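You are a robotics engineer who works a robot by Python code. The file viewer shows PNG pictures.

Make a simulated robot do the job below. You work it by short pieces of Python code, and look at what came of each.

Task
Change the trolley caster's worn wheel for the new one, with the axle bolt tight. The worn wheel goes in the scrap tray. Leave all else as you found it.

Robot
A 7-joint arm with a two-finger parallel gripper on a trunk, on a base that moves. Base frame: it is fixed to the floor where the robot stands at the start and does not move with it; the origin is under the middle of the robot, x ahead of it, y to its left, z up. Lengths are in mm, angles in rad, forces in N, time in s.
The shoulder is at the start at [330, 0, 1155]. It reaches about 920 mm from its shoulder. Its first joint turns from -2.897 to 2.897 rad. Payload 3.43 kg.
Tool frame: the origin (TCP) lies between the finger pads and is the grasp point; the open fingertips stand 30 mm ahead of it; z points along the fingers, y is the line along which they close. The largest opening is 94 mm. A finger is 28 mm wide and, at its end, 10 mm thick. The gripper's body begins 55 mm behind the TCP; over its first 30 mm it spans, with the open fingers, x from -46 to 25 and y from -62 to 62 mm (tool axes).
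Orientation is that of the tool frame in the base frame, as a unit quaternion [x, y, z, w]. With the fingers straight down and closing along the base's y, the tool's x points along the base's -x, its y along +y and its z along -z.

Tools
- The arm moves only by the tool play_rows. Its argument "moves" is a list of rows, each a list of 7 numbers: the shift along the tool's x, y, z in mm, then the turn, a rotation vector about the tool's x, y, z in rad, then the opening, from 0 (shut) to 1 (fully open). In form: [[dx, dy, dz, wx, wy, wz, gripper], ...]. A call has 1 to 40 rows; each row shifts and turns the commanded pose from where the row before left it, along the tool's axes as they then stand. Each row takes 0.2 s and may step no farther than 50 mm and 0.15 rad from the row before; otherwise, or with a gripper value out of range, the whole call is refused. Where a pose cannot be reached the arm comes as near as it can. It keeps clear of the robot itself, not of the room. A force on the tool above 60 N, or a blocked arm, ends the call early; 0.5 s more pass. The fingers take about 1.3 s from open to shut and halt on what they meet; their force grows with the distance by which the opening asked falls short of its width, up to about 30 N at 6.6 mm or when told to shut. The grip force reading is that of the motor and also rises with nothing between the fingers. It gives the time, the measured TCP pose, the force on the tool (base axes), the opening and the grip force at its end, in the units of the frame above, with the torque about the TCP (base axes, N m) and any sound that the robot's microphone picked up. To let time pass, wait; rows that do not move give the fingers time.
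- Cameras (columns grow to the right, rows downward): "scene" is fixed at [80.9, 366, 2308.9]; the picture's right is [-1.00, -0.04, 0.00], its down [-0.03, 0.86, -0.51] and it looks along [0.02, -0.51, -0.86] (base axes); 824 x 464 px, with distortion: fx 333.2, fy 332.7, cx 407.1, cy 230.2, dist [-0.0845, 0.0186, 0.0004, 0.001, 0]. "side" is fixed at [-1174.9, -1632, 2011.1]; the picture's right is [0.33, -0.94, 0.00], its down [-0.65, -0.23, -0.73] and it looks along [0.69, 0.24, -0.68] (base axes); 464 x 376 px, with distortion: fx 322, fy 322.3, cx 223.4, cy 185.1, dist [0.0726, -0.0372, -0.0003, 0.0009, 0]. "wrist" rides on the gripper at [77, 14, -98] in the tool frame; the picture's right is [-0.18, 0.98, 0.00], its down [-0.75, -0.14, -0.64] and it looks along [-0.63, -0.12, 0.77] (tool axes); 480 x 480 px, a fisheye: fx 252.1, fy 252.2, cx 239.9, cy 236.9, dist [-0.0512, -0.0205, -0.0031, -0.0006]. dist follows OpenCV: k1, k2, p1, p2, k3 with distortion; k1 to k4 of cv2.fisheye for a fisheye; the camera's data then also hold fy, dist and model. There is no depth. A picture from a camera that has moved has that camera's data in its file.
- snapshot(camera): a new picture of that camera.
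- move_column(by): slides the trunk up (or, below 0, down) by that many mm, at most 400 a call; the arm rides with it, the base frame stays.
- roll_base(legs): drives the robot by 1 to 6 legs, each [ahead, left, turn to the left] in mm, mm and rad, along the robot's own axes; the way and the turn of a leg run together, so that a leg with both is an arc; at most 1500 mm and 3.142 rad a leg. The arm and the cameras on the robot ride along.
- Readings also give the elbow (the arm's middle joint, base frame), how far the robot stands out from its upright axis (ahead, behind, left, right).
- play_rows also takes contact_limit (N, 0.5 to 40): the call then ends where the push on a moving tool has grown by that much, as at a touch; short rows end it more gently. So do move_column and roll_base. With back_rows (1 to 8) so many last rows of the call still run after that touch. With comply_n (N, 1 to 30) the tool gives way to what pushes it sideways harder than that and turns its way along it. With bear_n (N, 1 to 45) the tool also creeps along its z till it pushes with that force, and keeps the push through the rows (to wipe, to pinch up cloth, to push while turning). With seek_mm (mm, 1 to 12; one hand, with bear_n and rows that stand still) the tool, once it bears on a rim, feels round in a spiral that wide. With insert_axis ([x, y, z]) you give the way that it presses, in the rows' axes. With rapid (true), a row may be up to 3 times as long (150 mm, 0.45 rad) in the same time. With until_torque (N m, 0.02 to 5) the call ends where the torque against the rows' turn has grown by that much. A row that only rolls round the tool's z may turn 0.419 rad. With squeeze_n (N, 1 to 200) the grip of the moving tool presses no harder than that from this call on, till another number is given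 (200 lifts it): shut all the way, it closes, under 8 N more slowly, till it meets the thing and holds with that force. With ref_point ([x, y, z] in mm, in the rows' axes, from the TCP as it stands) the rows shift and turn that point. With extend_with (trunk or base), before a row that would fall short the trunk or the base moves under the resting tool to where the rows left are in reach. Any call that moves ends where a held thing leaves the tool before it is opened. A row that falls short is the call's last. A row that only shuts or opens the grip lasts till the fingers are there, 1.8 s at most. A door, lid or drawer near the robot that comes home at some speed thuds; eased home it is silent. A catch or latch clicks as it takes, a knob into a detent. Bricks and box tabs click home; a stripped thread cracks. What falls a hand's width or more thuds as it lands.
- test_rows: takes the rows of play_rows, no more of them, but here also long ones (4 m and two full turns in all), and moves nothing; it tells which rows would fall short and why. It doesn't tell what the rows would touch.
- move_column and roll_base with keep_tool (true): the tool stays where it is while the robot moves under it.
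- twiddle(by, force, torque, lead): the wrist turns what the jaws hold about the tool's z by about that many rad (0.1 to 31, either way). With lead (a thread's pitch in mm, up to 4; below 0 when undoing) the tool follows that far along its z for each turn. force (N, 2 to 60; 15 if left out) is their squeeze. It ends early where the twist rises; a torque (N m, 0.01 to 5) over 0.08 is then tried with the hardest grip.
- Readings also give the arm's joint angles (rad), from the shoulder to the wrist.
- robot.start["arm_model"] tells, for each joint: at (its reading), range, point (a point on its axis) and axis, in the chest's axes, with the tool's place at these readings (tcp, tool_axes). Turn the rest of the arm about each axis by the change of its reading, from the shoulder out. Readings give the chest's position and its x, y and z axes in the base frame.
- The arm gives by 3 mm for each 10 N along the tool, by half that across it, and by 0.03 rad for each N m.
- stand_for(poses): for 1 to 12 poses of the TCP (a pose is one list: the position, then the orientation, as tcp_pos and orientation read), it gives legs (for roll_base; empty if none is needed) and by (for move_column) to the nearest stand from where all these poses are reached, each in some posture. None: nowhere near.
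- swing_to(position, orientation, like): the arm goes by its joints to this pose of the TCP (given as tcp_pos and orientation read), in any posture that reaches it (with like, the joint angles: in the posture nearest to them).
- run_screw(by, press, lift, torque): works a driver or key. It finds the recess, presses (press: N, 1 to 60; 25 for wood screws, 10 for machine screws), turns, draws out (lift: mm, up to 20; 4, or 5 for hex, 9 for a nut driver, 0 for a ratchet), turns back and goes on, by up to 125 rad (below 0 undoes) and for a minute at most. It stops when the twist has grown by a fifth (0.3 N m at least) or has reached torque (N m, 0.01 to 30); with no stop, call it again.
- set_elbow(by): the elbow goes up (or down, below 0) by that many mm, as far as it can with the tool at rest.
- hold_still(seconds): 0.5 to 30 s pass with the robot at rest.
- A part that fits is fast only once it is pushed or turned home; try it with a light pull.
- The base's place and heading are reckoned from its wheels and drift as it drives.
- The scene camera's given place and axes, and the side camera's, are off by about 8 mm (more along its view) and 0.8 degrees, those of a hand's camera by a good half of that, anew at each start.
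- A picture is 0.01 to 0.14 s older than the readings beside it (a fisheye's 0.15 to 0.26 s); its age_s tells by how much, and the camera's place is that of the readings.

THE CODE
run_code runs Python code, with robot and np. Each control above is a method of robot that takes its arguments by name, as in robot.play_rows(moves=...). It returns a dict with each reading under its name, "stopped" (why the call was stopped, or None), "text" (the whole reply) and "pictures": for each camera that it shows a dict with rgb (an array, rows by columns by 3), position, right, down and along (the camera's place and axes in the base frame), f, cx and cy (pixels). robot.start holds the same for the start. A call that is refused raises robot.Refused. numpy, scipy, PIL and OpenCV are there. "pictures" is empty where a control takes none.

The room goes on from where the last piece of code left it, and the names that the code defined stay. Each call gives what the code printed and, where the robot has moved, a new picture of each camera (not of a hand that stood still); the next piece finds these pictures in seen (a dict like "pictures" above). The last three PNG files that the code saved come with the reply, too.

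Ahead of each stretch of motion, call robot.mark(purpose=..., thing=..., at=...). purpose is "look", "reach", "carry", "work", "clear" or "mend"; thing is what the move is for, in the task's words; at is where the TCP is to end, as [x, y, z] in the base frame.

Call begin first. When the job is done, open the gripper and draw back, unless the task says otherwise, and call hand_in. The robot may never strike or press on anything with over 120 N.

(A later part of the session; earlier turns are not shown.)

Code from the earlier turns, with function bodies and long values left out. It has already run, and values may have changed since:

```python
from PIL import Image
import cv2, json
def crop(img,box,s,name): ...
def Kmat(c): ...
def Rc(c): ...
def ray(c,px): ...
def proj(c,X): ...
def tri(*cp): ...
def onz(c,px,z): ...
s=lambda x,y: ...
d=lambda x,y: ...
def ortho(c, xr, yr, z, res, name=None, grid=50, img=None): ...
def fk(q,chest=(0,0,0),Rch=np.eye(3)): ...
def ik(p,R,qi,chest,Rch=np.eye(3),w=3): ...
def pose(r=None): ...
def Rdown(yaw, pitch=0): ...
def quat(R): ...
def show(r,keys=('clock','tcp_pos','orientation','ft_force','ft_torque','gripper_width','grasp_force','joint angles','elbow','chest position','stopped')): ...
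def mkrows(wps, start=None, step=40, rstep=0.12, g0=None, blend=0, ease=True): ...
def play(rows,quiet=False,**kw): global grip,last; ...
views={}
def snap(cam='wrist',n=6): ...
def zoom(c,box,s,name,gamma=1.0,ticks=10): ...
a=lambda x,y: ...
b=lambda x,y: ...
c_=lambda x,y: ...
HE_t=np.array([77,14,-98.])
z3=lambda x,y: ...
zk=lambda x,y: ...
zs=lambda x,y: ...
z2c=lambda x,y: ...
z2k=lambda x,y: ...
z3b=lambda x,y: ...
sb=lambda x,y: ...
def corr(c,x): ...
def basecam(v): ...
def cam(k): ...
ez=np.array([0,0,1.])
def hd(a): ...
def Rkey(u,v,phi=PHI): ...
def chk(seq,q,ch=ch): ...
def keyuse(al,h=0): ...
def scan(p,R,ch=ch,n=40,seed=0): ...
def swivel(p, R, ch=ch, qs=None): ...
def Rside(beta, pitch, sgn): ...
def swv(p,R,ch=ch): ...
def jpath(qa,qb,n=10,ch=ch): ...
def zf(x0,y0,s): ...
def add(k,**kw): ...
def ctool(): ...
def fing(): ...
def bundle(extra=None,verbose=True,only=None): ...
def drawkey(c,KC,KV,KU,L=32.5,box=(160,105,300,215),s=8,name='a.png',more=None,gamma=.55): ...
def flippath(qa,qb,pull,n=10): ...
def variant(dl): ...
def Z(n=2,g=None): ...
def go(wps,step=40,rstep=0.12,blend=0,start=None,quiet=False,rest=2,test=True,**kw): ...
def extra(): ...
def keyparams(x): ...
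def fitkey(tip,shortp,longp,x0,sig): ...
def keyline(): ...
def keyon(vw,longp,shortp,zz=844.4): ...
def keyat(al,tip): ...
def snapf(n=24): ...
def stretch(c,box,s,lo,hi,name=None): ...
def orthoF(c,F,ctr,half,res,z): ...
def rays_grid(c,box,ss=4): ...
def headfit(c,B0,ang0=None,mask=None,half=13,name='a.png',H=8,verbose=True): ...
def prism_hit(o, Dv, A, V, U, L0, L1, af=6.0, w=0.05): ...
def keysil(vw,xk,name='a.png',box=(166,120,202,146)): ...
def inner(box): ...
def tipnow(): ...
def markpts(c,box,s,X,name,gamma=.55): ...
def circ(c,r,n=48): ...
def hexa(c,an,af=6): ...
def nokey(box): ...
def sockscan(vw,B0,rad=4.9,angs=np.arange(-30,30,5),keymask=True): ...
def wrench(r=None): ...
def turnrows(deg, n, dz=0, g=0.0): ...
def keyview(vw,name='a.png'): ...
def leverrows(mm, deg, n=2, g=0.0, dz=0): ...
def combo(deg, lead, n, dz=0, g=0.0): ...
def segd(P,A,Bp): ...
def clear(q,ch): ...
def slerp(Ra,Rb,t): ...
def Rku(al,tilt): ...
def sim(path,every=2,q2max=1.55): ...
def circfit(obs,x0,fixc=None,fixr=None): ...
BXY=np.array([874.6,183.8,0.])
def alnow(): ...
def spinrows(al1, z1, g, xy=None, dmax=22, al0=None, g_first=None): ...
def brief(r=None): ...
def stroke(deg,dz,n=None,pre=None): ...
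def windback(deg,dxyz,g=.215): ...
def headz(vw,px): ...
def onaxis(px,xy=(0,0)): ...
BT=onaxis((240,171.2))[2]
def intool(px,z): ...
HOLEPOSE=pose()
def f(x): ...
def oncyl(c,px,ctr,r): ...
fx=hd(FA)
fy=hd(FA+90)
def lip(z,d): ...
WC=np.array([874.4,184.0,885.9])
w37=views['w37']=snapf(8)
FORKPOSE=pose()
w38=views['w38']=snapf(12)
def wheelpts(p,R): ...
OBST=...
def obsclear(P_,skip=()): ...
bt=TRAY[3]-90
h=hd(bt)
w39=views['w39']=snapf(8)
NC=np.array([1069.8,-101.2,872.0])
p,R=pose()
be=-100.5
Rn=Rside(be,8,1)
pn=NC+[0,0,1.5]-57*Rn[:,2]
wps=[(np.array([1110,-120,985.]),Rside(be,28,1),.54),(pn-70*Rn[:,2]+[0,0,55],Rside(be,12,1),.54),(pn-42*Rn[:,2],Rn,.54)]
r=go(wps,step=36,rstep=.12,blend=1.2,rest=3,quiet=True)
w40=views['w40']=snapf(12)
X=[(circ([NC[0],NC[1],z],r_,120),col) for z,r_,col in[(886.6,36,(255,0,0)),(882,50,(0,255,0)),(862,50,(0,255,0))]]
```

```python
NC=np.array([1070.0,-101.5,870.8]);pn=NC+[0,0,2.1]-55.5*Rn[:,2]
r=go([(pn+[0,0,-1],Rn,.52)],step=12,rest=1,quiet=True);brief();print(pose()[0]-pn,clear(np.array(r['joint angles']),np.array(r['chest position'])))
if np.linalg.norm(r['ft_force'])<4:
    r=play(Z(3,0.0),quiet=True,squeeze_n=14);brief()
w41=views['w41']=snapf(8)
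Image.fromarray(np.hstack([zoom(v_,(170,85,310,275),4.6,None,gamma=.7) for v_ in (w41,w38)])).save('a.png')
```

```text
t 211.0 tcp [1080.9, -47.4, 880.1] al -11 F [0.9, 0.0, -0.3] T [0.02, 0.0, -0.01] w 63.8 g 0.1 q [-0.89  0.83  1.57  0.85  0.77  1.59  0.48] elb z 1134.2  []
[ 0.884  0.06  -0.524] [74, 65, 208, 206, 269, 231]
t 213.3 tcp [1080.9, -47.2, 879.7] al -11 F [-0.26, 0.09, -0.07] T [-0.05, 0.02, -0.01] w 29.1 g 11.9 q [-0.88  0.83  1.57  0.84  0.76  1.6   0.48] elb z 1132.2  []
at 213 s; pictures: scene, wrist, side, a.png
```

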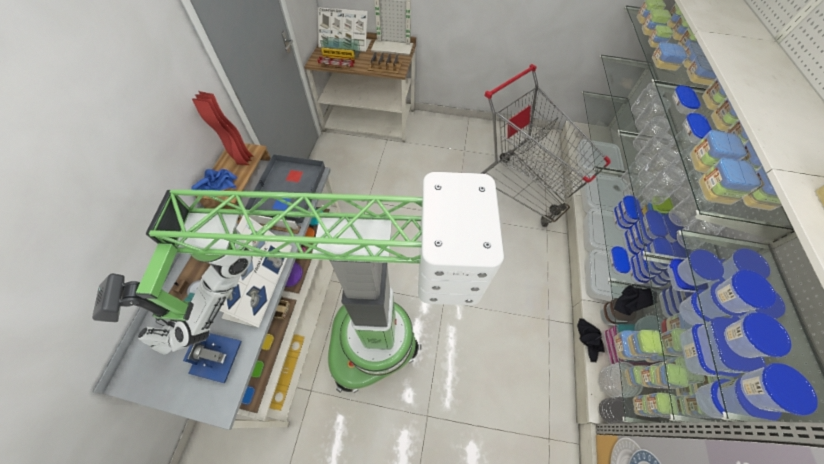

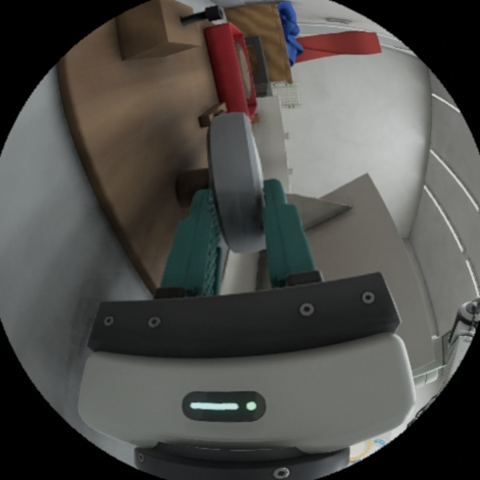

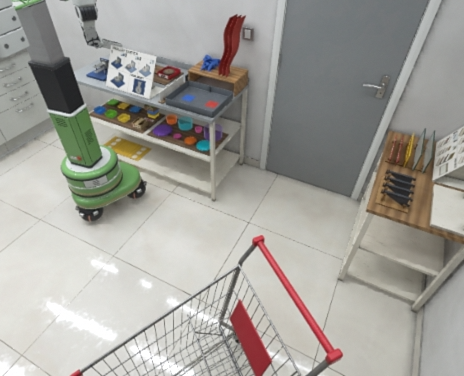

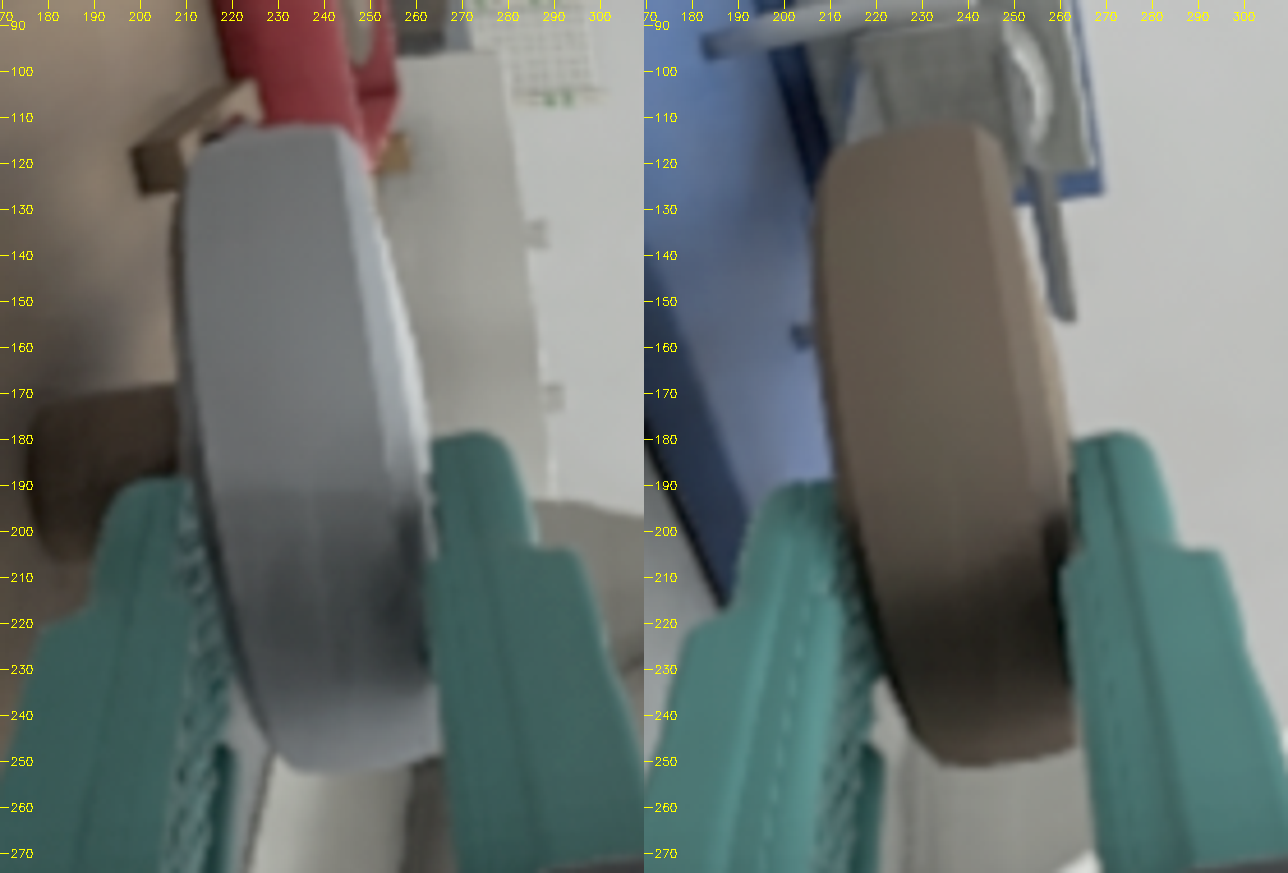

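```python
pf,Rf=FORKPOSE;Rw=Rside(-18,0,1)
p,R=pose();pm=pf-84*fx+[0,0,1.0]
wps=[(p+[1,5,45],R),(np.array([1095,60,990.]),Rside(-95,8,1)),(np.array([1020,230,1000.]),Rside(-72,6,1)),(np.array([800,275,990.]),Rside(-38,3,1)),(pm+[-14,4,70],Rw),(pm+[-4,0,0],Rw)]
rows=mkrows(wps,step=36,rstep=.11,blend=1.5);t=robot.test_rows(moves=rows)['text'];print(len(rows),t);sim(mkrows.path,4)
print([min(obsclear(wheelpts(p_,R_),skip=('newwheel',)).values()) for p_,R_ in mkrows.path])
robot.mark(purpose='carry',thing='new wheel into the fork',at=[float(x) for x in pf.round()])
r=play([[0,0,0,0,0,0,0.0]]+[[float(x) for x in np.r_[R.T@[0,0,dz],0,0,0,0]] for dz in (2,5,8)],quiet=True,squeeze_n=200);brief()
if abs(r['ft_force'][2]+2)<3 and r['gripper_width']>26:
    rows=mkrows(wps,step=36,rstep=.11,blend=1.5)+Z(3,0.0);r=play(rows,quiet=True);brief();print(pm)
    w42=views['w42']=snapf(12)
    Image.fromarray(np.hstack([zoom(v_,(170,65,310,275),4.6,None,gamma=.7) for v_ in (w42,w38)])).save('a.png')
```

```text
23 every row is in reach
0 [1081.  -45.  897.] [-0.96  0.85  1.61  0.95  0.75  1.56  0.43] 0.0 elb [ 850.  150. 1137.] wr [1119.  154.  925.] [94, 81, 201, 197, 261, 222]
4 [1089.   52.  979.] [-1.18  1.    1.63  1.11  0.66  1.59  0.29] 0.0 elb [ 812.  217. 1179.] wr [1105.  254. 1007.] [173, 162, 207, 178, 258, 183]
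8 [1043.  177.  997.] [-1.45  1.03  1.63  1.08  0.6   1.63  0.3 ] 0.0 elb [ 736.  255. 1191.] wr [1005.  377. 1021.] [230, 239, 257, 211, 299, 188]
12 [941. 246. 996.] [-1.89  1.03  1.74  1.29  0.56  1.5   0.29] 0.0 elb [ 596.  255. 1187.] wr [ 838.  423. 1014.] [288, 304, 275, 225, 319, 193]
16 [808. 265. 987.] [-2.39  1.04  1.92  1.49  0.52  1.37  0.34] 0.0 elb [ 454.  184. 1186.] wr [648. 392. 997.] [314, 340, 280, 230, 325, 195]
20 [729. 220. 934.] [-2.79  0.98  2.13  1.56  0.5   1.26  0.49] 0.0 elb [ 392.   77. 1161.] wr [536. 287. 934.] [314, 296, 230, 186, 280, 160]
22 [731. 214. 887.] [-2.76  0.89  2.14  1.4   0.53  1.31  0.57] 0.0 elb [ 415.   76. 1134.] wr [536. 277. 887.] [312, 276, 209, 166, 259, 146]
[37, 42, 59, 80, 95, 76, 58, 49, 47, 46, 45, 45, 45, 44, 43, 44, 50, 45, 37, 24, 13, 11, 9]
t 214.6 tcp [1079.9, -46.9, 894.2] al -11 F [-0.5, -0.1, -2.1] T [0.11, -0.01, 0.0] w 28.8 g 29.5 q [-0.96  0.85  1.61  0.96  0.76  1.55  0.42] elb z 1136.8  []
t 219.7 tcp [733.2, 211.9, 887.7] al 72 F [-0.11, -0.32, -2.3] T [0.02, 0.11, -0.03] w 28.8 g 29.5 q [-2.79  0.87  2.13  1.42  0.58  1.32  0.54] elb z 1128.8  []
[735.177 213.8   886.9  ]
at 220 s; pictures: scene, wrist, side, a.png
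```

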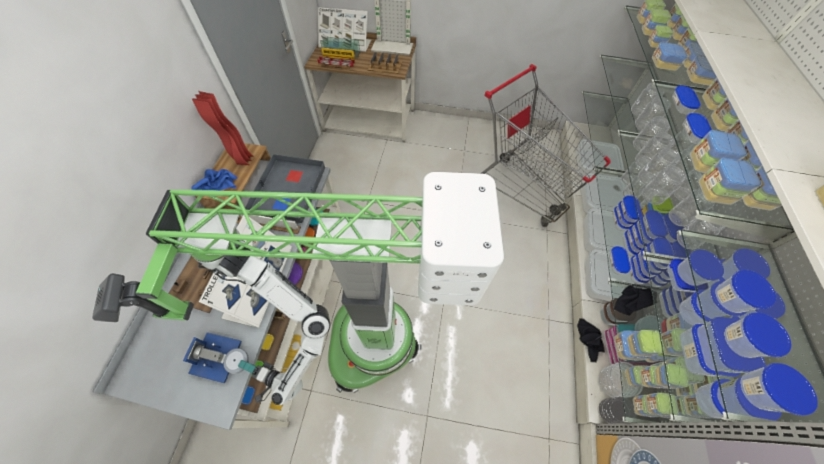

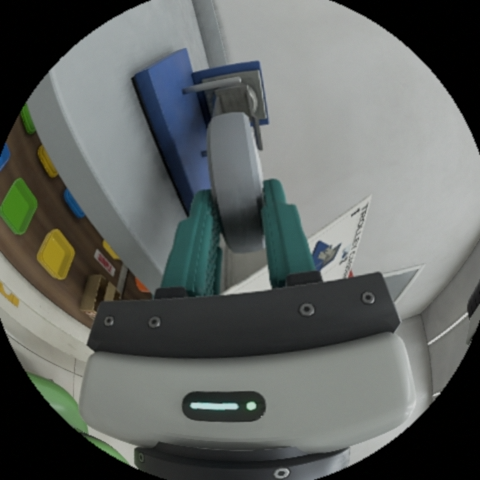

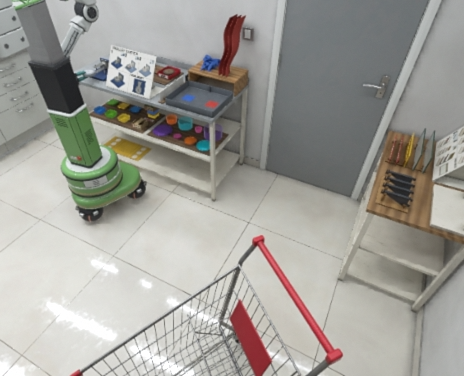

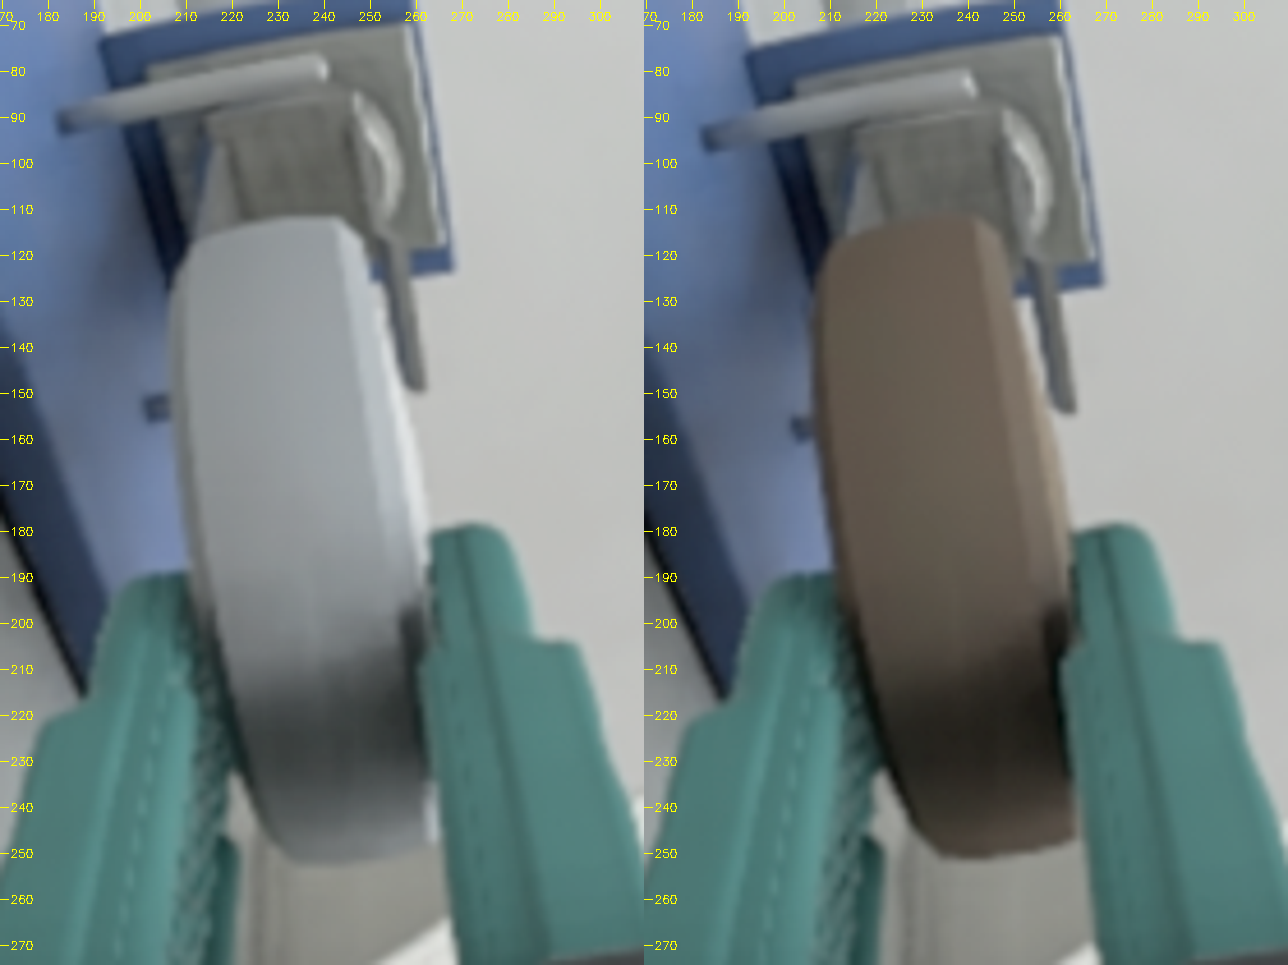

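```python
robot.mark(purpose='carry',thing='new wheel into the fork',at=[float(x) for x in pf.round()])
tgt=pf+[0,0,.6]
r=go([(tgt-68*fx,Rf,0.0),(tgt-10*fx,Rf,0.0)],step=6,rest=0,contact_limit=7,quiet=True);brief();e=pose()[0]-pf;print(e@fx,e@fy,e[2])
if not r['stopped']:
    r=go([(tgt+3*fx,Rf,0.0)],step=1.6,rest=0,contact_limit=4,quiet=True);brief();e=pose()[0]-pf;print(e@fx,e@fy,e[2])
    r=play(Z(2,0.0),quiet=True);brief();e=pose()[0]-pf;print(e@fx,e@fy,e[2])
w43=views['w43']=snapf(12)
Image.fromarray(np.hstack([zoom(v_,(160,85,300,275),4.6,None,gamma=.7) for v_ in (w43,w37)])).save('a.png')
```

```text
t 223.2 tcp [807.0, 203.8, 885.9] al 72 F [-0.4, -0.4, 0.9] T [-0.01, 0.05, -0.02] w 28.8 g 29.4 q [-2.71  0.81  2.14  1.49  0.6   1.16  0.52] elb z 1112.3  []
-11.484527182782461 -0.16011054909104036 0.0
t 225.1 tcp [813.1, 204.1, 886.4] al 72 F [-0.1, -0.7, 0.4] T [-0.07, -0.07, -0.04] w 28.8 g 29.5 q [-2.7   0.8   2.13  1.48  0.6   1.15  0.51] elb z 1111.8 stopped in row 7: the force on the tool changed by as much as was asked; the commanded pose now lies on the row's line, as far along as the tool got []
-5.481680027636922 0.9649787948996357 0.5
t 225.5 tcp [813.2, 204.1, 886.7] al 72 F [-0.53, -0.25, 1.24] T [-0.1, -0.08, 0.02] w 28.8 g 28.7 q [-2.7   0.81  2.14  1.49  0.6   1.14  0.5 ] elb z 1110.0  []
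-5.382605243589755 0.9785503521430692 0.8000000000000682
at 226 s; pictures: scene, wrist, side, a.png
```

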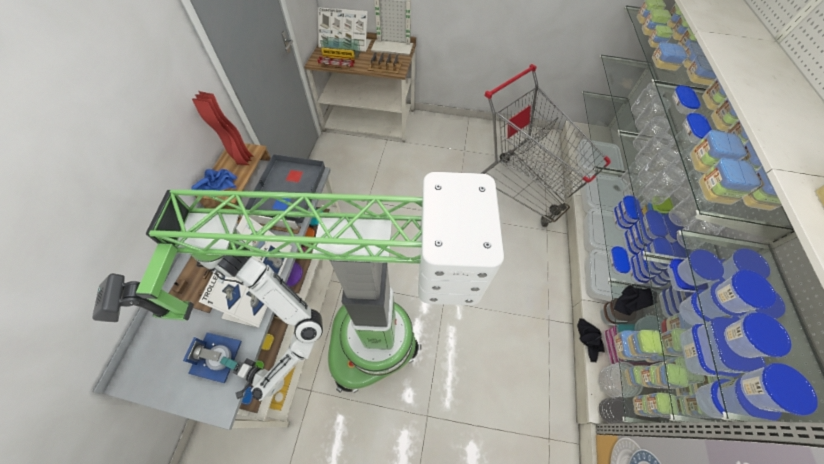

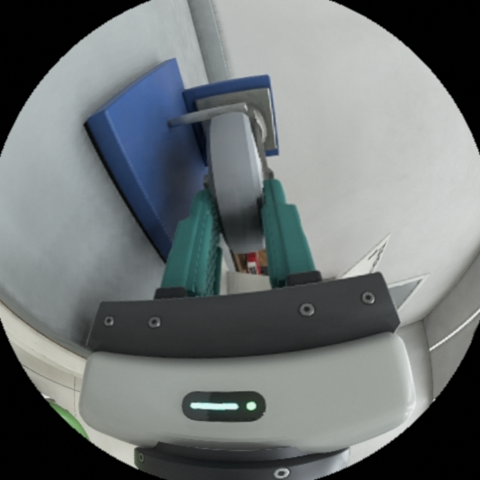

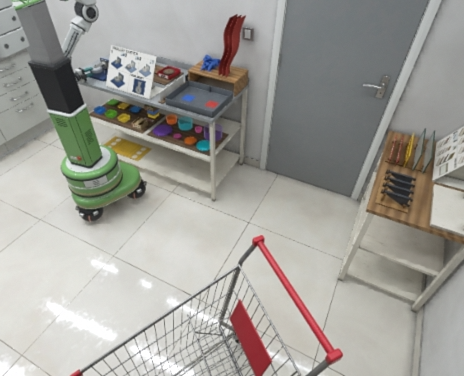

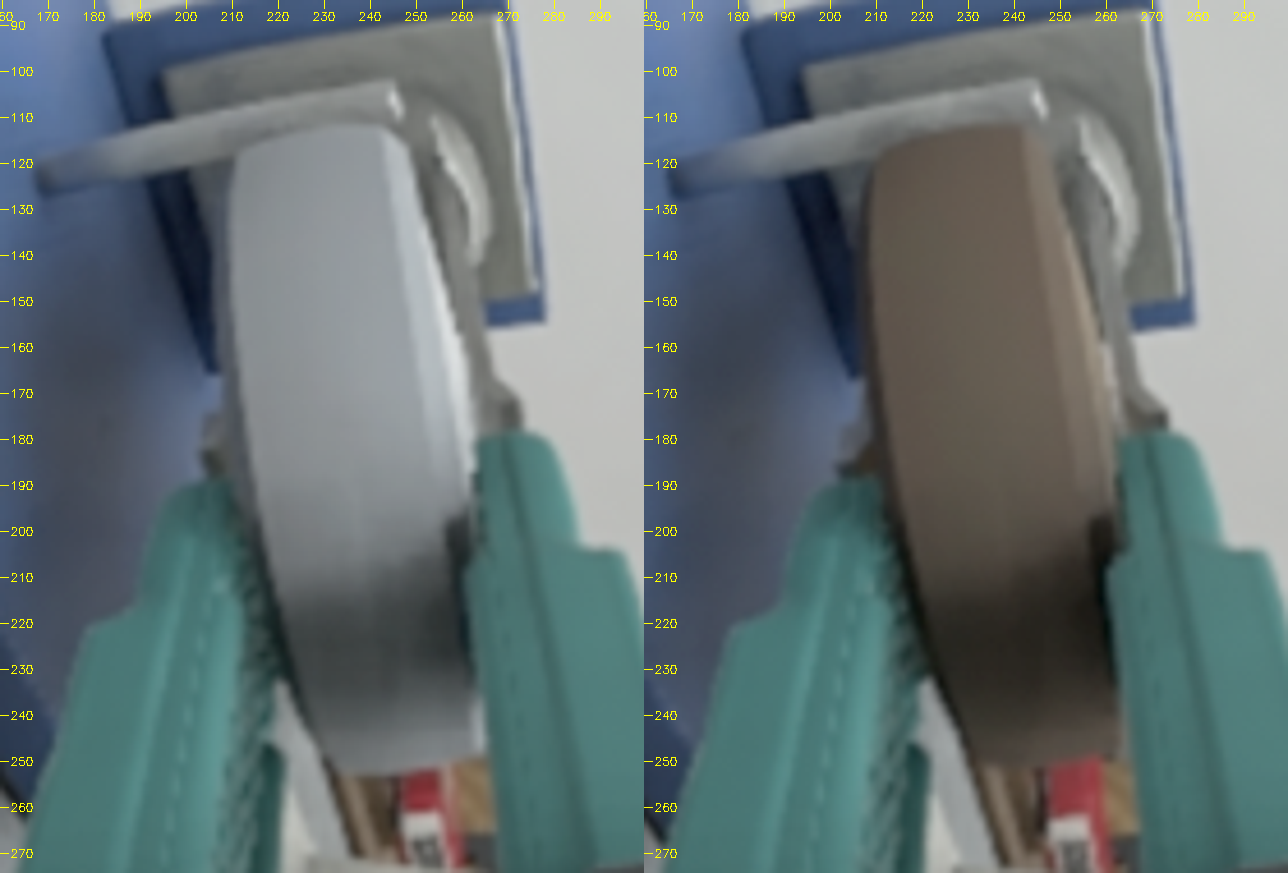

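```python
p,R=pose()
rows=[[float(x) for x in np.r_[R.T@(d_),0,0,0,0]] for d_ in [1.2*fx+[0,0,.9]-.4*fy,1.5*fx-.4*fy]+[1.5*fx]*6]
r=play(rows,quiet=True,contact_limit=7);brief();e=pose()[0]-pf;print(e@fx,e@fy,e[2])
r=play(Z(2,0.0),quiet=True);brief();e=pose()[0]-pf;print(e@fx,e@fy,e[2])
w44=views['w44']=snapf(12)
Image.fromarray(np.hstack([zoom(v_,(160,85,300,275),4.6,None,gamma=.7) for v_ in (w44,w37)])).save('a.png')
```

```text
t 227.7 tcp [819.4, 202.1, 886.5] al 72 F [-1.2, -1.0, -2.8] T [0.04, 0.12, -0.04] w 28.8 g 29.2 q [-2.69  0.81  2.14  1.51  0.6   1.12  0.5 ] elb z 1113.4 stopped in row 8: the force on the tool changed by as much as was asked; the commanded pose now lies on the row's line, as far along as the tool got []
1.0314625122017365 -0.16150877970713995 0.6000000000000227
t 228.1 tcp [819.4, 202.1, 886.5] al 72 F [-0.67, -0.61, -2.45] T [0.05, 0.14, -0.04] w 28.8 g 28.7 q [-2.69  0.81  2.14  1.51  0.6   1.12  0.5 ] elb z 1113.4  []
1.0314625122017365 -0.16150877970713995 0.6000000000000227
at 228 s; pictures: scene, wrist, side, a.png
```

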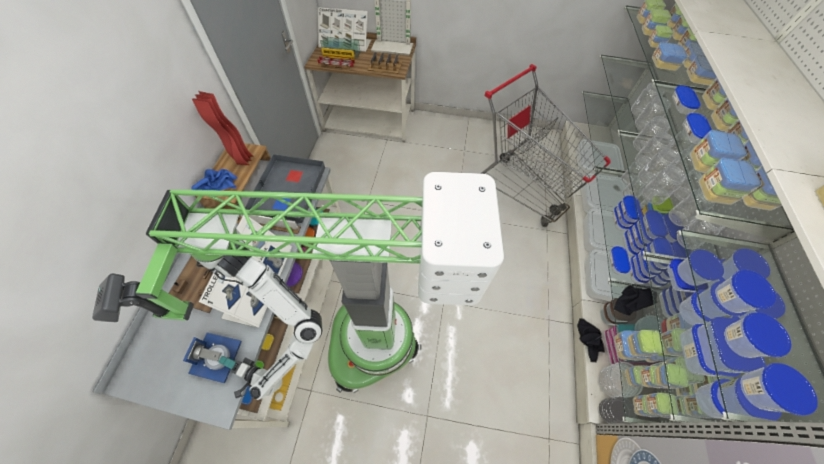

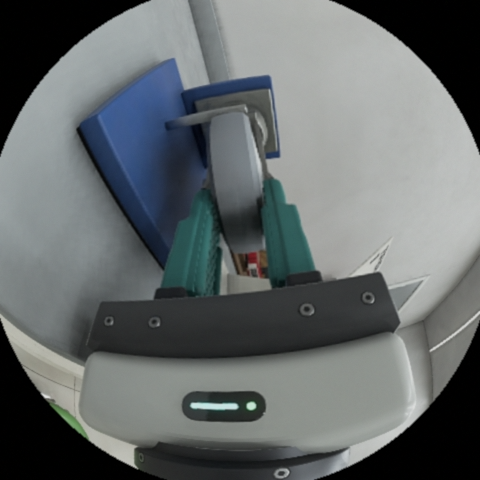

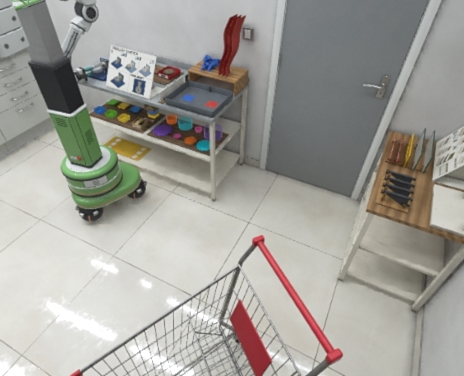

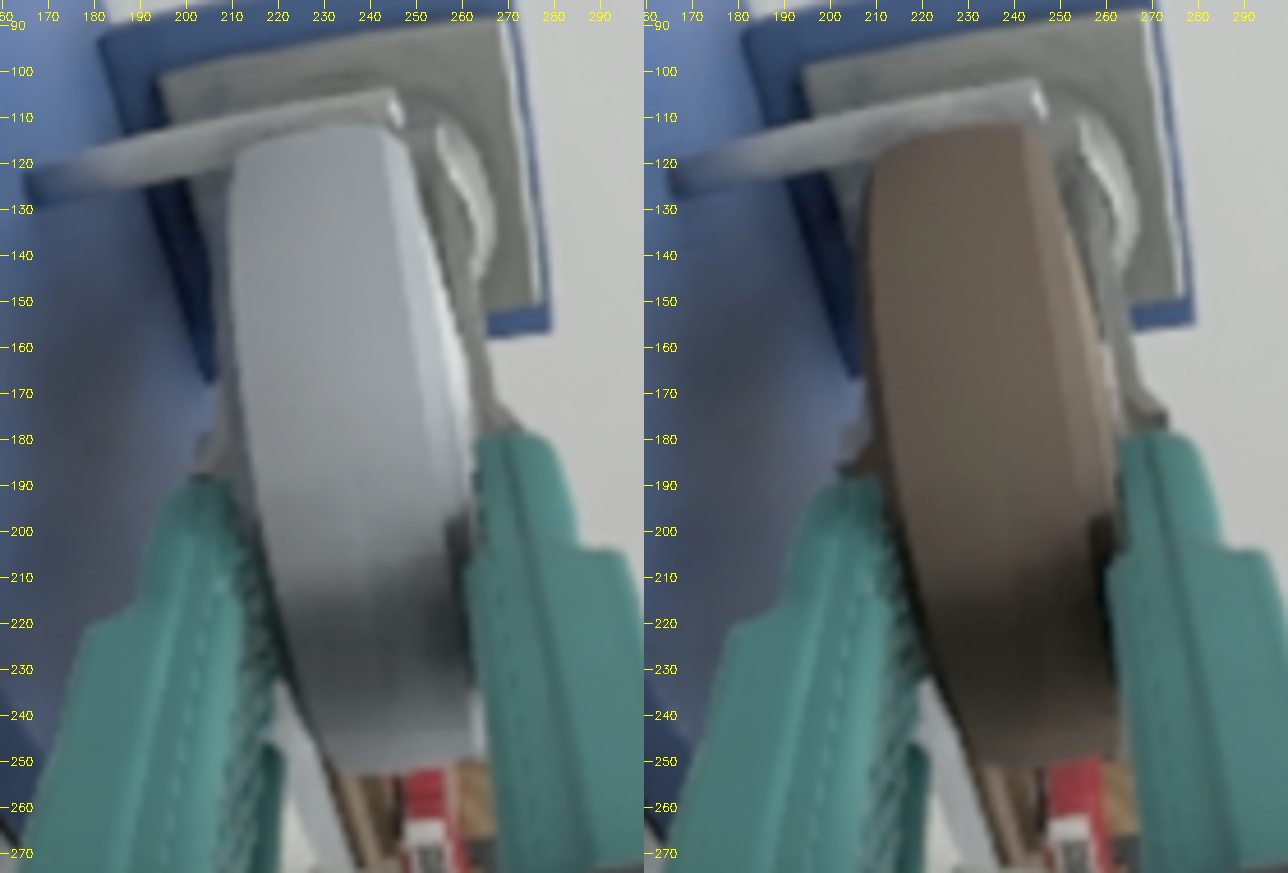

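```python
p,R=pose()
robot.mark(purpose='clear',thing='new wheel',at=[float(x) for x in (p-42*R[:,2]).round()])
r=play([[0,0,0,0,0,0,.46]],quiet=True);brief()
Rv=Rku(60,-8);pv=np.array([874.4,184,907.5])-Rv@np.array([62,11,0])+[0,0,0];pv=pv+[0,0,985-pv[2]]
# the camera looks straight down the bolt hole from here
pv[:2]+=np.array([874.4,184])-(pv+Rv@HE_t)[:2];print(pv,pv+Rv@HE_t)
wps=[(p-38*R[:,2],R,.46),(p-50*R[:,2]+[0,0,55],slerp(R,Rv,.2),.4),(pv+[-25,15,-5],slerp(R,Rv,.8),.3),(pv,Rv,.3)]
rows=mkrows(wps,step=30,rstep=.13,blend=1.0)+Z(3,.3);t=robot.test_rows(moves=rows)['text'];print(len(rows),t);sim(mkrows.path,3)
for p_,R_ in mkrows.path:
    P_=np.array([p_+R_@[x,y,z] for x in(-14,14) for y in(-22,-40) for z in(30,15,0,-30)]);print(round(float(np.hypot(np.maximum(np.linalg.norm(P_[:,:2]-WC[:2],axis=1)-50,0),np.maximum(P_[:,2]-901,0)).min())),end=' ')
```

```text
t 228.9 tcp [820.5, 202.7, 887.2] al 72 F [-0.33, 0.0, -1.34] T [0.02, 0.0, 0.0] w 43.0 g 0.0 q [-2.69  0.81  2.14  1.51  0.6   1.12  0.5 ] elb z 1115.0  []
[835.705 117.428 985.   ] [ 874.4    184.    1083.995]
17 every row is in reach
0 [807. 207. 887.] [-2.7   0.82  2.14  1.49  0.59  1.15  0.51] 0.0 elb [ 440.   83. 1116.] wr [612. 270. 888.] [308, 226, 169, 141, 230, 144]
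3 [775. 214. 933.] [-2.69  1.12  2.2   1.83  0.66  0.87  0.34] 0.0 elb [ 382.  112. 1200.] wr [589. 281. 987.] [314, 280, 213, 168, 262, 148]
6 [787. 183. 957.] [-2.37  1.53  2.43  2.21  0.79  0.25  0.07] 0.0 elb [ 413.  220. 1339.] wr [ 634.  244. 1079.] [314, 263, 192, 142, 233, 119]
9 [804. 147. 974.] [-1.91  1.76  2.56  2.22 -0.72 -0.13  1.29] 0.9 elb [ 557.  300. 1424.] wr [ 703.  190. 1146.] [314, 211, 146, 102, 184, 86]
12 [830. 121. 984.] [-1.95  1.53  2.23  2.29 -1.07 -0.92  1.62] 0.0 elb [ 552.  299. 1345.] wr [ 794.  140. 1185.] [314, 137, 87, 63, 130, 65]
13 [836. 117. 985.] [-1.88  1.52  2.21  2.28 -1.08 -1.    1.57] 0.0 elb [ 575.  305. 1343.] wr [ 811.  132. 1188.] [314, 124, 77, 56, 122, 63]
0 14 26 31 33 31 30 32 35 40 45 49 52 54
at 229 s; pictures: scene, wrist, side
```

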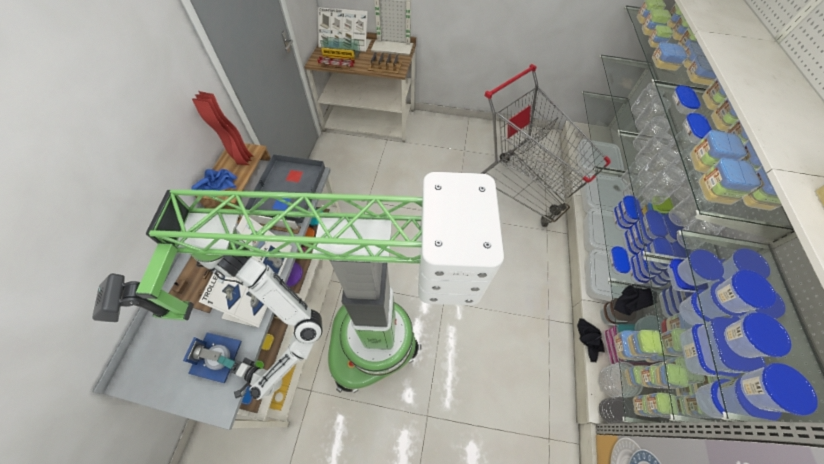

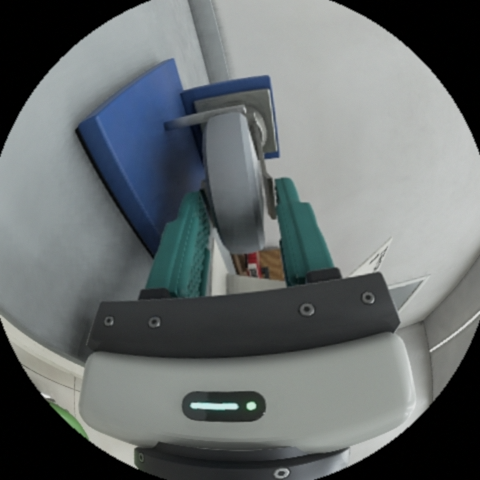

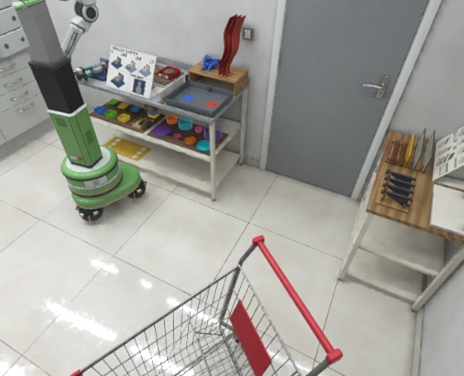

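```python
for k in ['wrist','scene','side']:
    r=robot.snapshot(camera=k)
    Image.fromarray(r['pictures'][k]['rgb']).resize((960,960) if k=='wrist' else tuple(int(t*1.5) for t in r['pictures'][k]['rgb'].shape[1::-1]),Image.BICUBIC).save(k+'.png')
print(OBST, HOLEPOSE, FORKPOSE, BT, BXY, WC)
```

```text
[('upright', array([986., 168.,   0.]), 62, 929), ('fork', array([900., 181.,   0.]), 55, 918), ('newwheel', array([1070., -101.,    0.]), 52, 887), ('bolt', array([1193., -126.,    0.]), 38, 886)] (array([1193.7, -127.4,  906.9]), array([[ 0.644,  0.765,  0.003],
       [ 0.765, -0.644, -0.003],
       [ 0.   ,  0.004, -1.   ]])) (array([818.4, 202.4, 885.9]), array([[ 0.309,  0.001,  0.951],
       [ 0.951, -0.003, -0.309],
       [ 0.003,  1.   , -0.001]])) 74.7678288358405 [874.6 183.8   0. ] [874.4 184.  885.9]
at 229 s; pictures: wrist.png, scene.png, side.png
```

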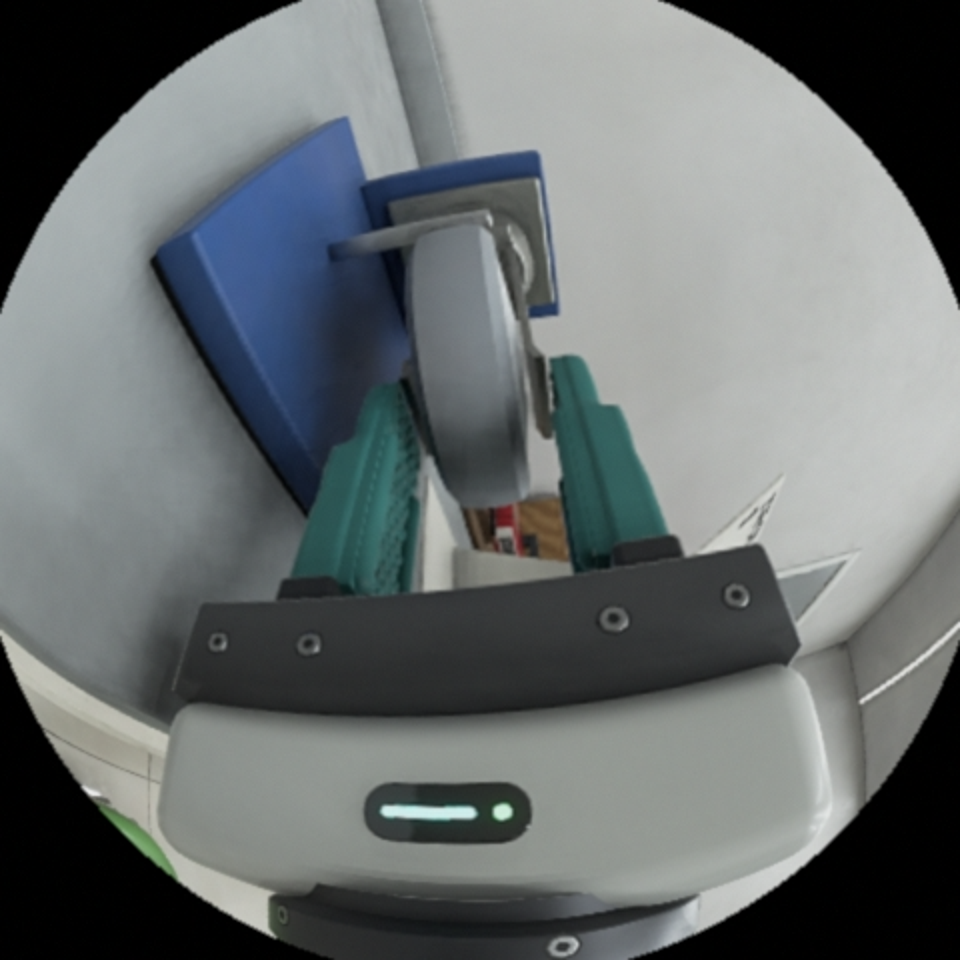

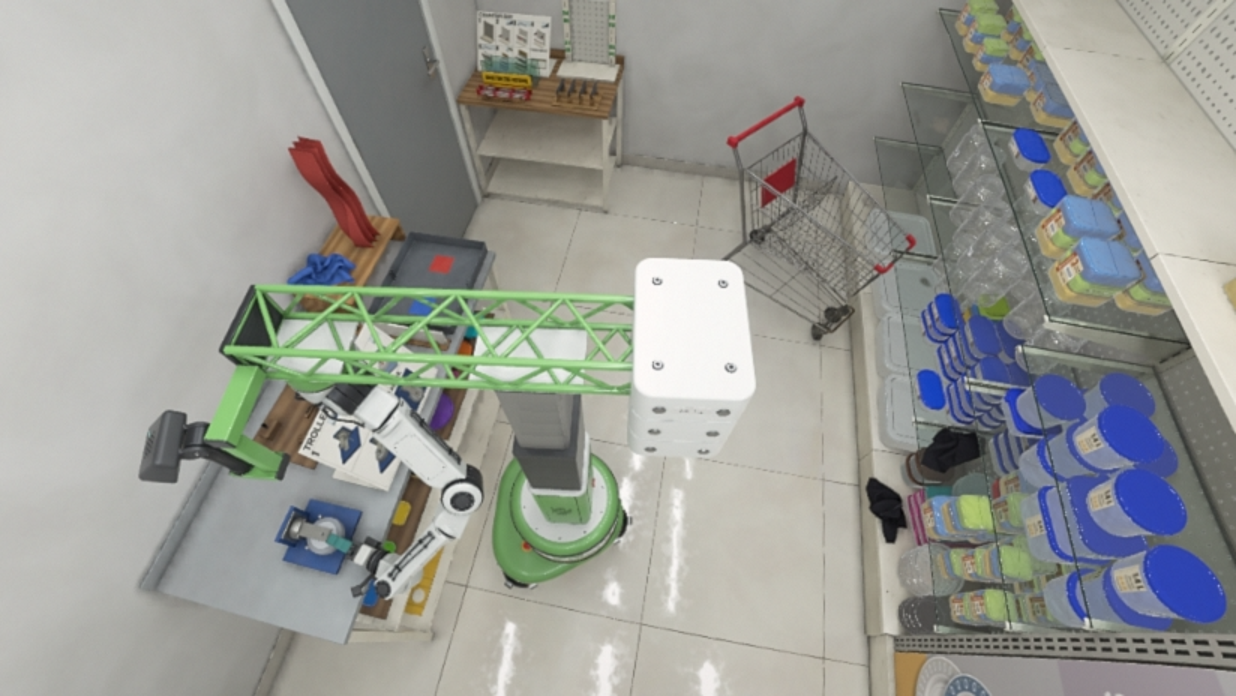

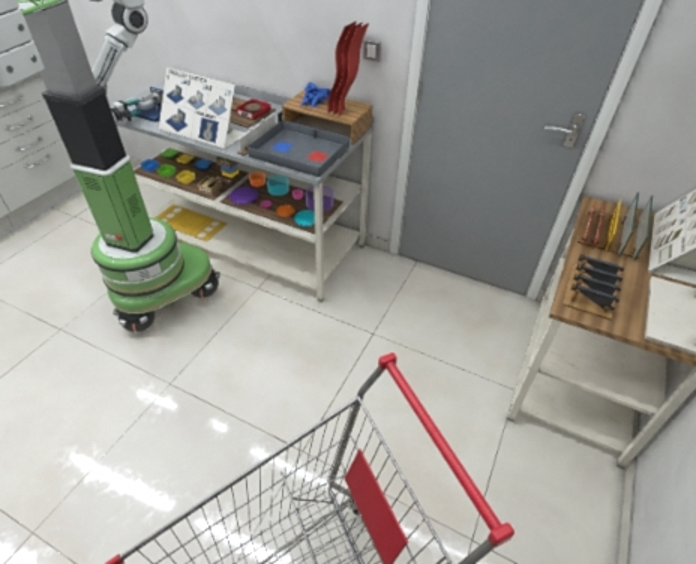

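```python
views['w45']=snapf(16)
for k in ['w36','w37','w38','w39','w40','w41','w42','w43','w44','w45']:
    p,R=views[k]['tool'];print(k,p,R[:,2].round(2))
ims=[cv2.putText(zoom(views[k],(150,60,350,290),2,None,gamma=.7,ticks=0),k,(5,20),0,.7,(255,255,0),2) for k in ['w36','w37','w38','w39','w40','w41','w42','w43','w44','w45']]
Image.fromarray(np.vstack([np.hstack(ims[:5]),np.hstack(ims[5:])])).save('a.png')
```

```text
w36 [778.2 215.4 883.9] [ 0.95 -0.31  0.  ]
w37 [818.4 202.4 885.9] [ 0.95 -0.31 -0.  ]
w38 [737.6 214.  888. ] [ 0.95 -0.31 -0.  ]
w39 [1117.9 -259.3  956. ] [-0.15 -0.75 -0.64]
w40 [1086.8   -4.   884.4] [-0.18 -0.97 -0.13]
w41 [1080.9  -47.2  879.7] [-0.18 -0.97 -0.14]
w42 [733.2 211.9 887.7] [ 0.95 -0.31  0.  ]
w43 [813.2 204.1 886.7] [ 0.95 -0.31  0.  ]
w44 [819.4 202.1 886.5] [ 0.95 -0.31 -0.  ]
w45 [820.5 202.7 887.2] [ 0.95 -0.31 -0.  ]
at 229 s; pictures: a.png
```

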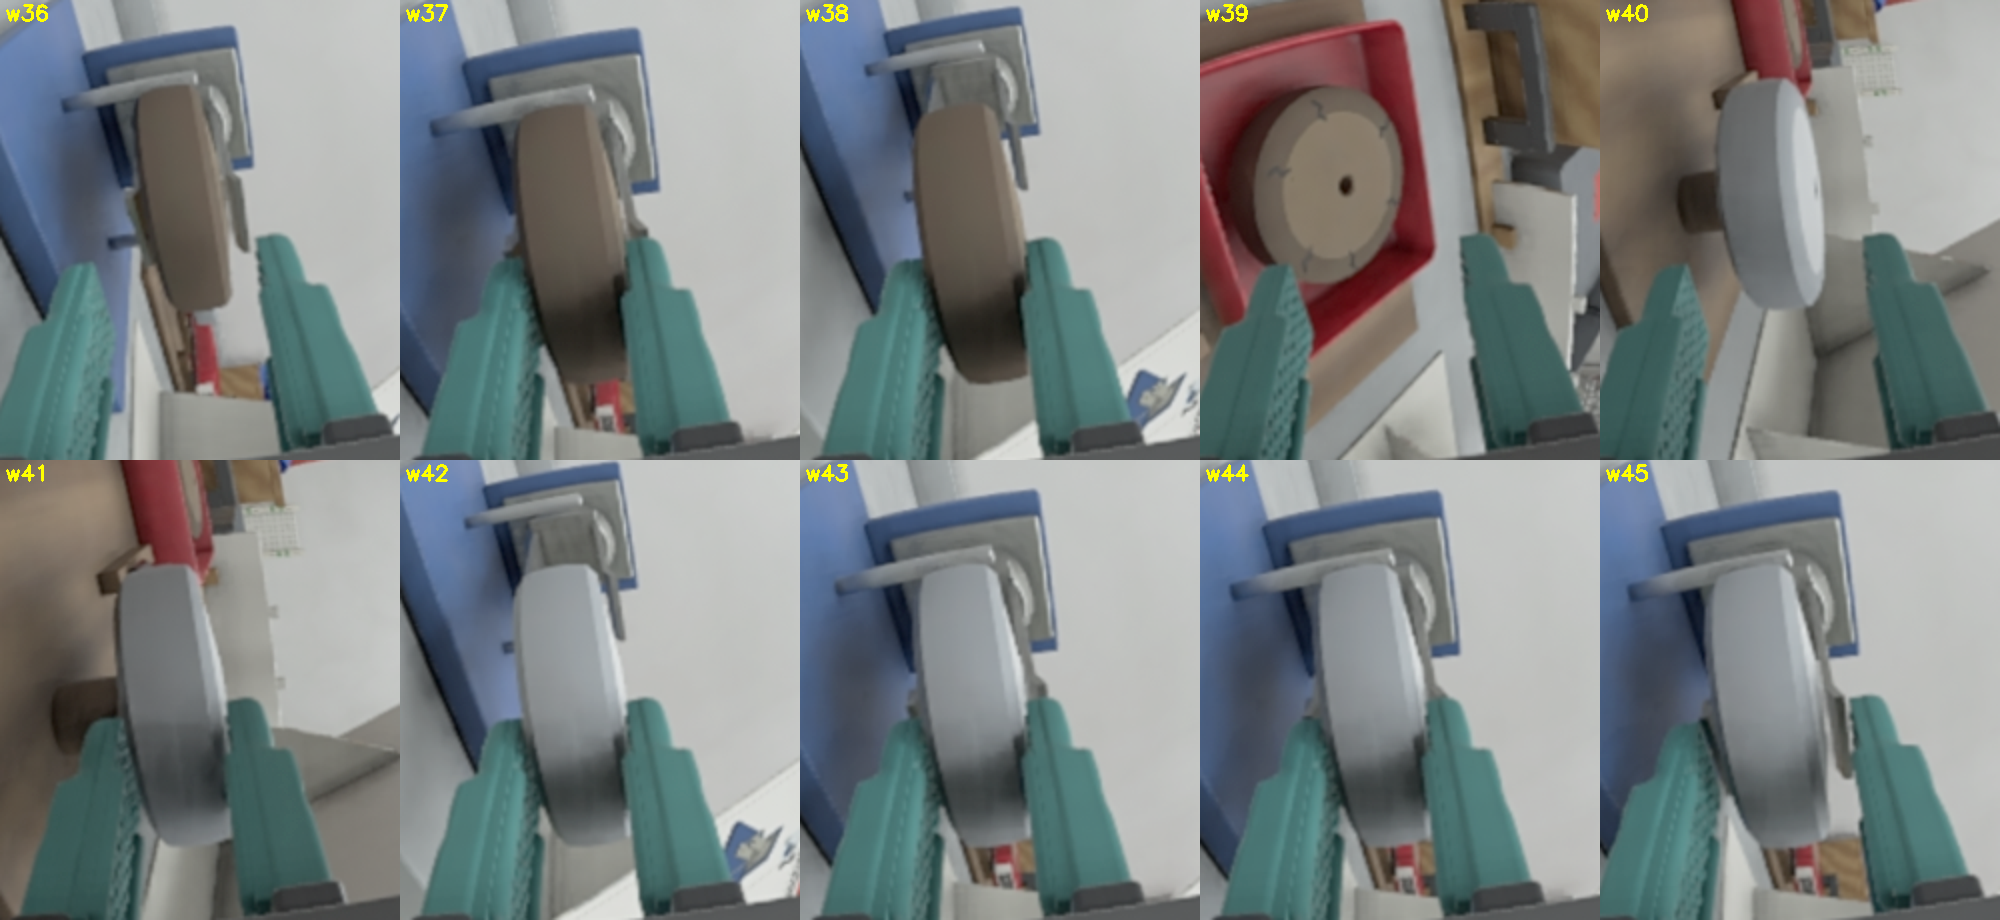

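```python
p,R=pose();H=np.array([874.4,183.7,907.5]);ct=ctool()
for al,tl in [(38,-35),(25,-25),(15,-20),(10,-10),(30,-15)]:
    Rl=Rku(al,tl);pl=H+ez*165-Rl@ct['position'];print(al,tl,pl.round(),proj(ct,Rl.T@(H-pl)).round(),'tips',(pl+Rl[:,2]*30).round())
Rl=Rku(22,-22);pl=H+ez*165-Rl@ct['position']
wps=[(p-R[:,2]*48,R,.46),(np.array([768,208,935.]),Rku(58,-68),.46),(pl,Rl,.46)]
rows=mkrows(wps,step=30,rstep=.13,blend=.8);print(len(rows));sim(mkrows.path)
print(robot.test_rows(moves=rows)['text'])
for pp_,RR in mkrows.path[:8]: print(pp_.round(1),[(pp_+RR@[0,s*21,30]).round(1) for s in (-1,1)])
```

```text
38 -35 [839.  98. 982.] [ 88. 116.] tips [850.  84. 958.]
25 -25 [814. 123. 976.] [129.  97.] tips [820. 111. 948.]
15 -20 [802. 143. 973.] [150.  89.] tips [805. 133. 945.]
10 -10 [796. 166. 971.] [194.  76.] tips [797. 161. 942.]
30 -15 [811. 133. 972.] [172.  82.] tips [815. 126. 943.]
14
0 [806. 207. 887.] [-2.7   0.82  2.14  1.49  0.59  1.15  0.51] 0.0 elb [ 440.   83. 1116.] wr [611. 271. 888.] [308, 227, 170, 141, 230, 144]
2 [773. 215. 899.] [-2.69  0.94  2.15  1.55  0.61  1.15  0.47] 0.0 elb [ 416.   97. 1147.] wr [583. 290. 920.] [313, 266, 202, 161, 254, 146]
4 [769. 210. 926.] [-2.6   1.14  2.19  1.78  0.71  0.98  0.34] 0.0 elb [ 395.  139. 1208.] wr [600. 305. 990.] [314, 293, 222, 170, 265, 139]
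6 [775. 195. 942.] [-2.48  1.31  2.24  1.98  0.85  0.8   0.21] 0.0 elb [ 399.  183. 1265.] wr [ 633.  301. 1044.] [314, 292, 218, 161, 253, 123]
8 [786. 175. 952.] [-2.31  1.48  2.34  2.17  1.07  0.59  0.02] 0.0 elb [ 432.  233. 1325.] wr [ 675.  282. 1088.] [314, 271, 198, 142, 226, 104]
10 [796. 155. 962.] [-2.21  1.55  2.4   2.34  1.58  0.58 -0.42] 0.1 elb [ 458.  256. 1348.] wr [ 721.  252. 1126.] [314, 238, 170, 120, 192, 86]
12 [807. 136. 972.] [-2.13  1.54  2.4   2.46  1.94  0.78 -0.73] 0.0 elb [ 486.  271. 1344.] wr [ 769.  213. 1158.] [314, 194, 135, 95, 151, 70]
13 [809. 131. 974.] [-2.1   1.54  2.4   2.48  2.    0.84 -0.79] 0.0 elb [ 496.  277. 1343.] wr [ 780.  202. 1164.] [314, 182, 125, 88, 140, 66]
every row is in reach
[806.4 207.3 887.3] [array([834.8, 198. , 866.1]), array([835.1, 198. , 908.1])]
[782.8 214.4 889.7] [array([810.7, 205. , 868. ]), array([811.6, 204.6, 910. ])]
[773.1 215.2 899.3] [array([799. , 205.1, 875.5]), array([802.8, 203.3, 917.2])]
[771.2 212.4 912.9] [array([793.9, 201.9, 886.1]), array([801.5, 197.8, 927.2])]
[769.4 209.6 926.2] [array([788.6, 198.9, 897. ]), array([799.8, 192.3, 936.9])]
[770.5 203.8 936.1] [array([786.4, 193.8, 904.7]), array([800.4, 183.8, 943.1])]
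[775.1 194.6 941.8] [array([788.2, 186. , 908.7]), array([803.8, 172. , 945.1])]
[780.4 184.8 946.8] [array([790.5, 178. , 912.3]), array([807.3, 160. , 946.3])]
at 229 s; pictures: scene, wrist, side
```

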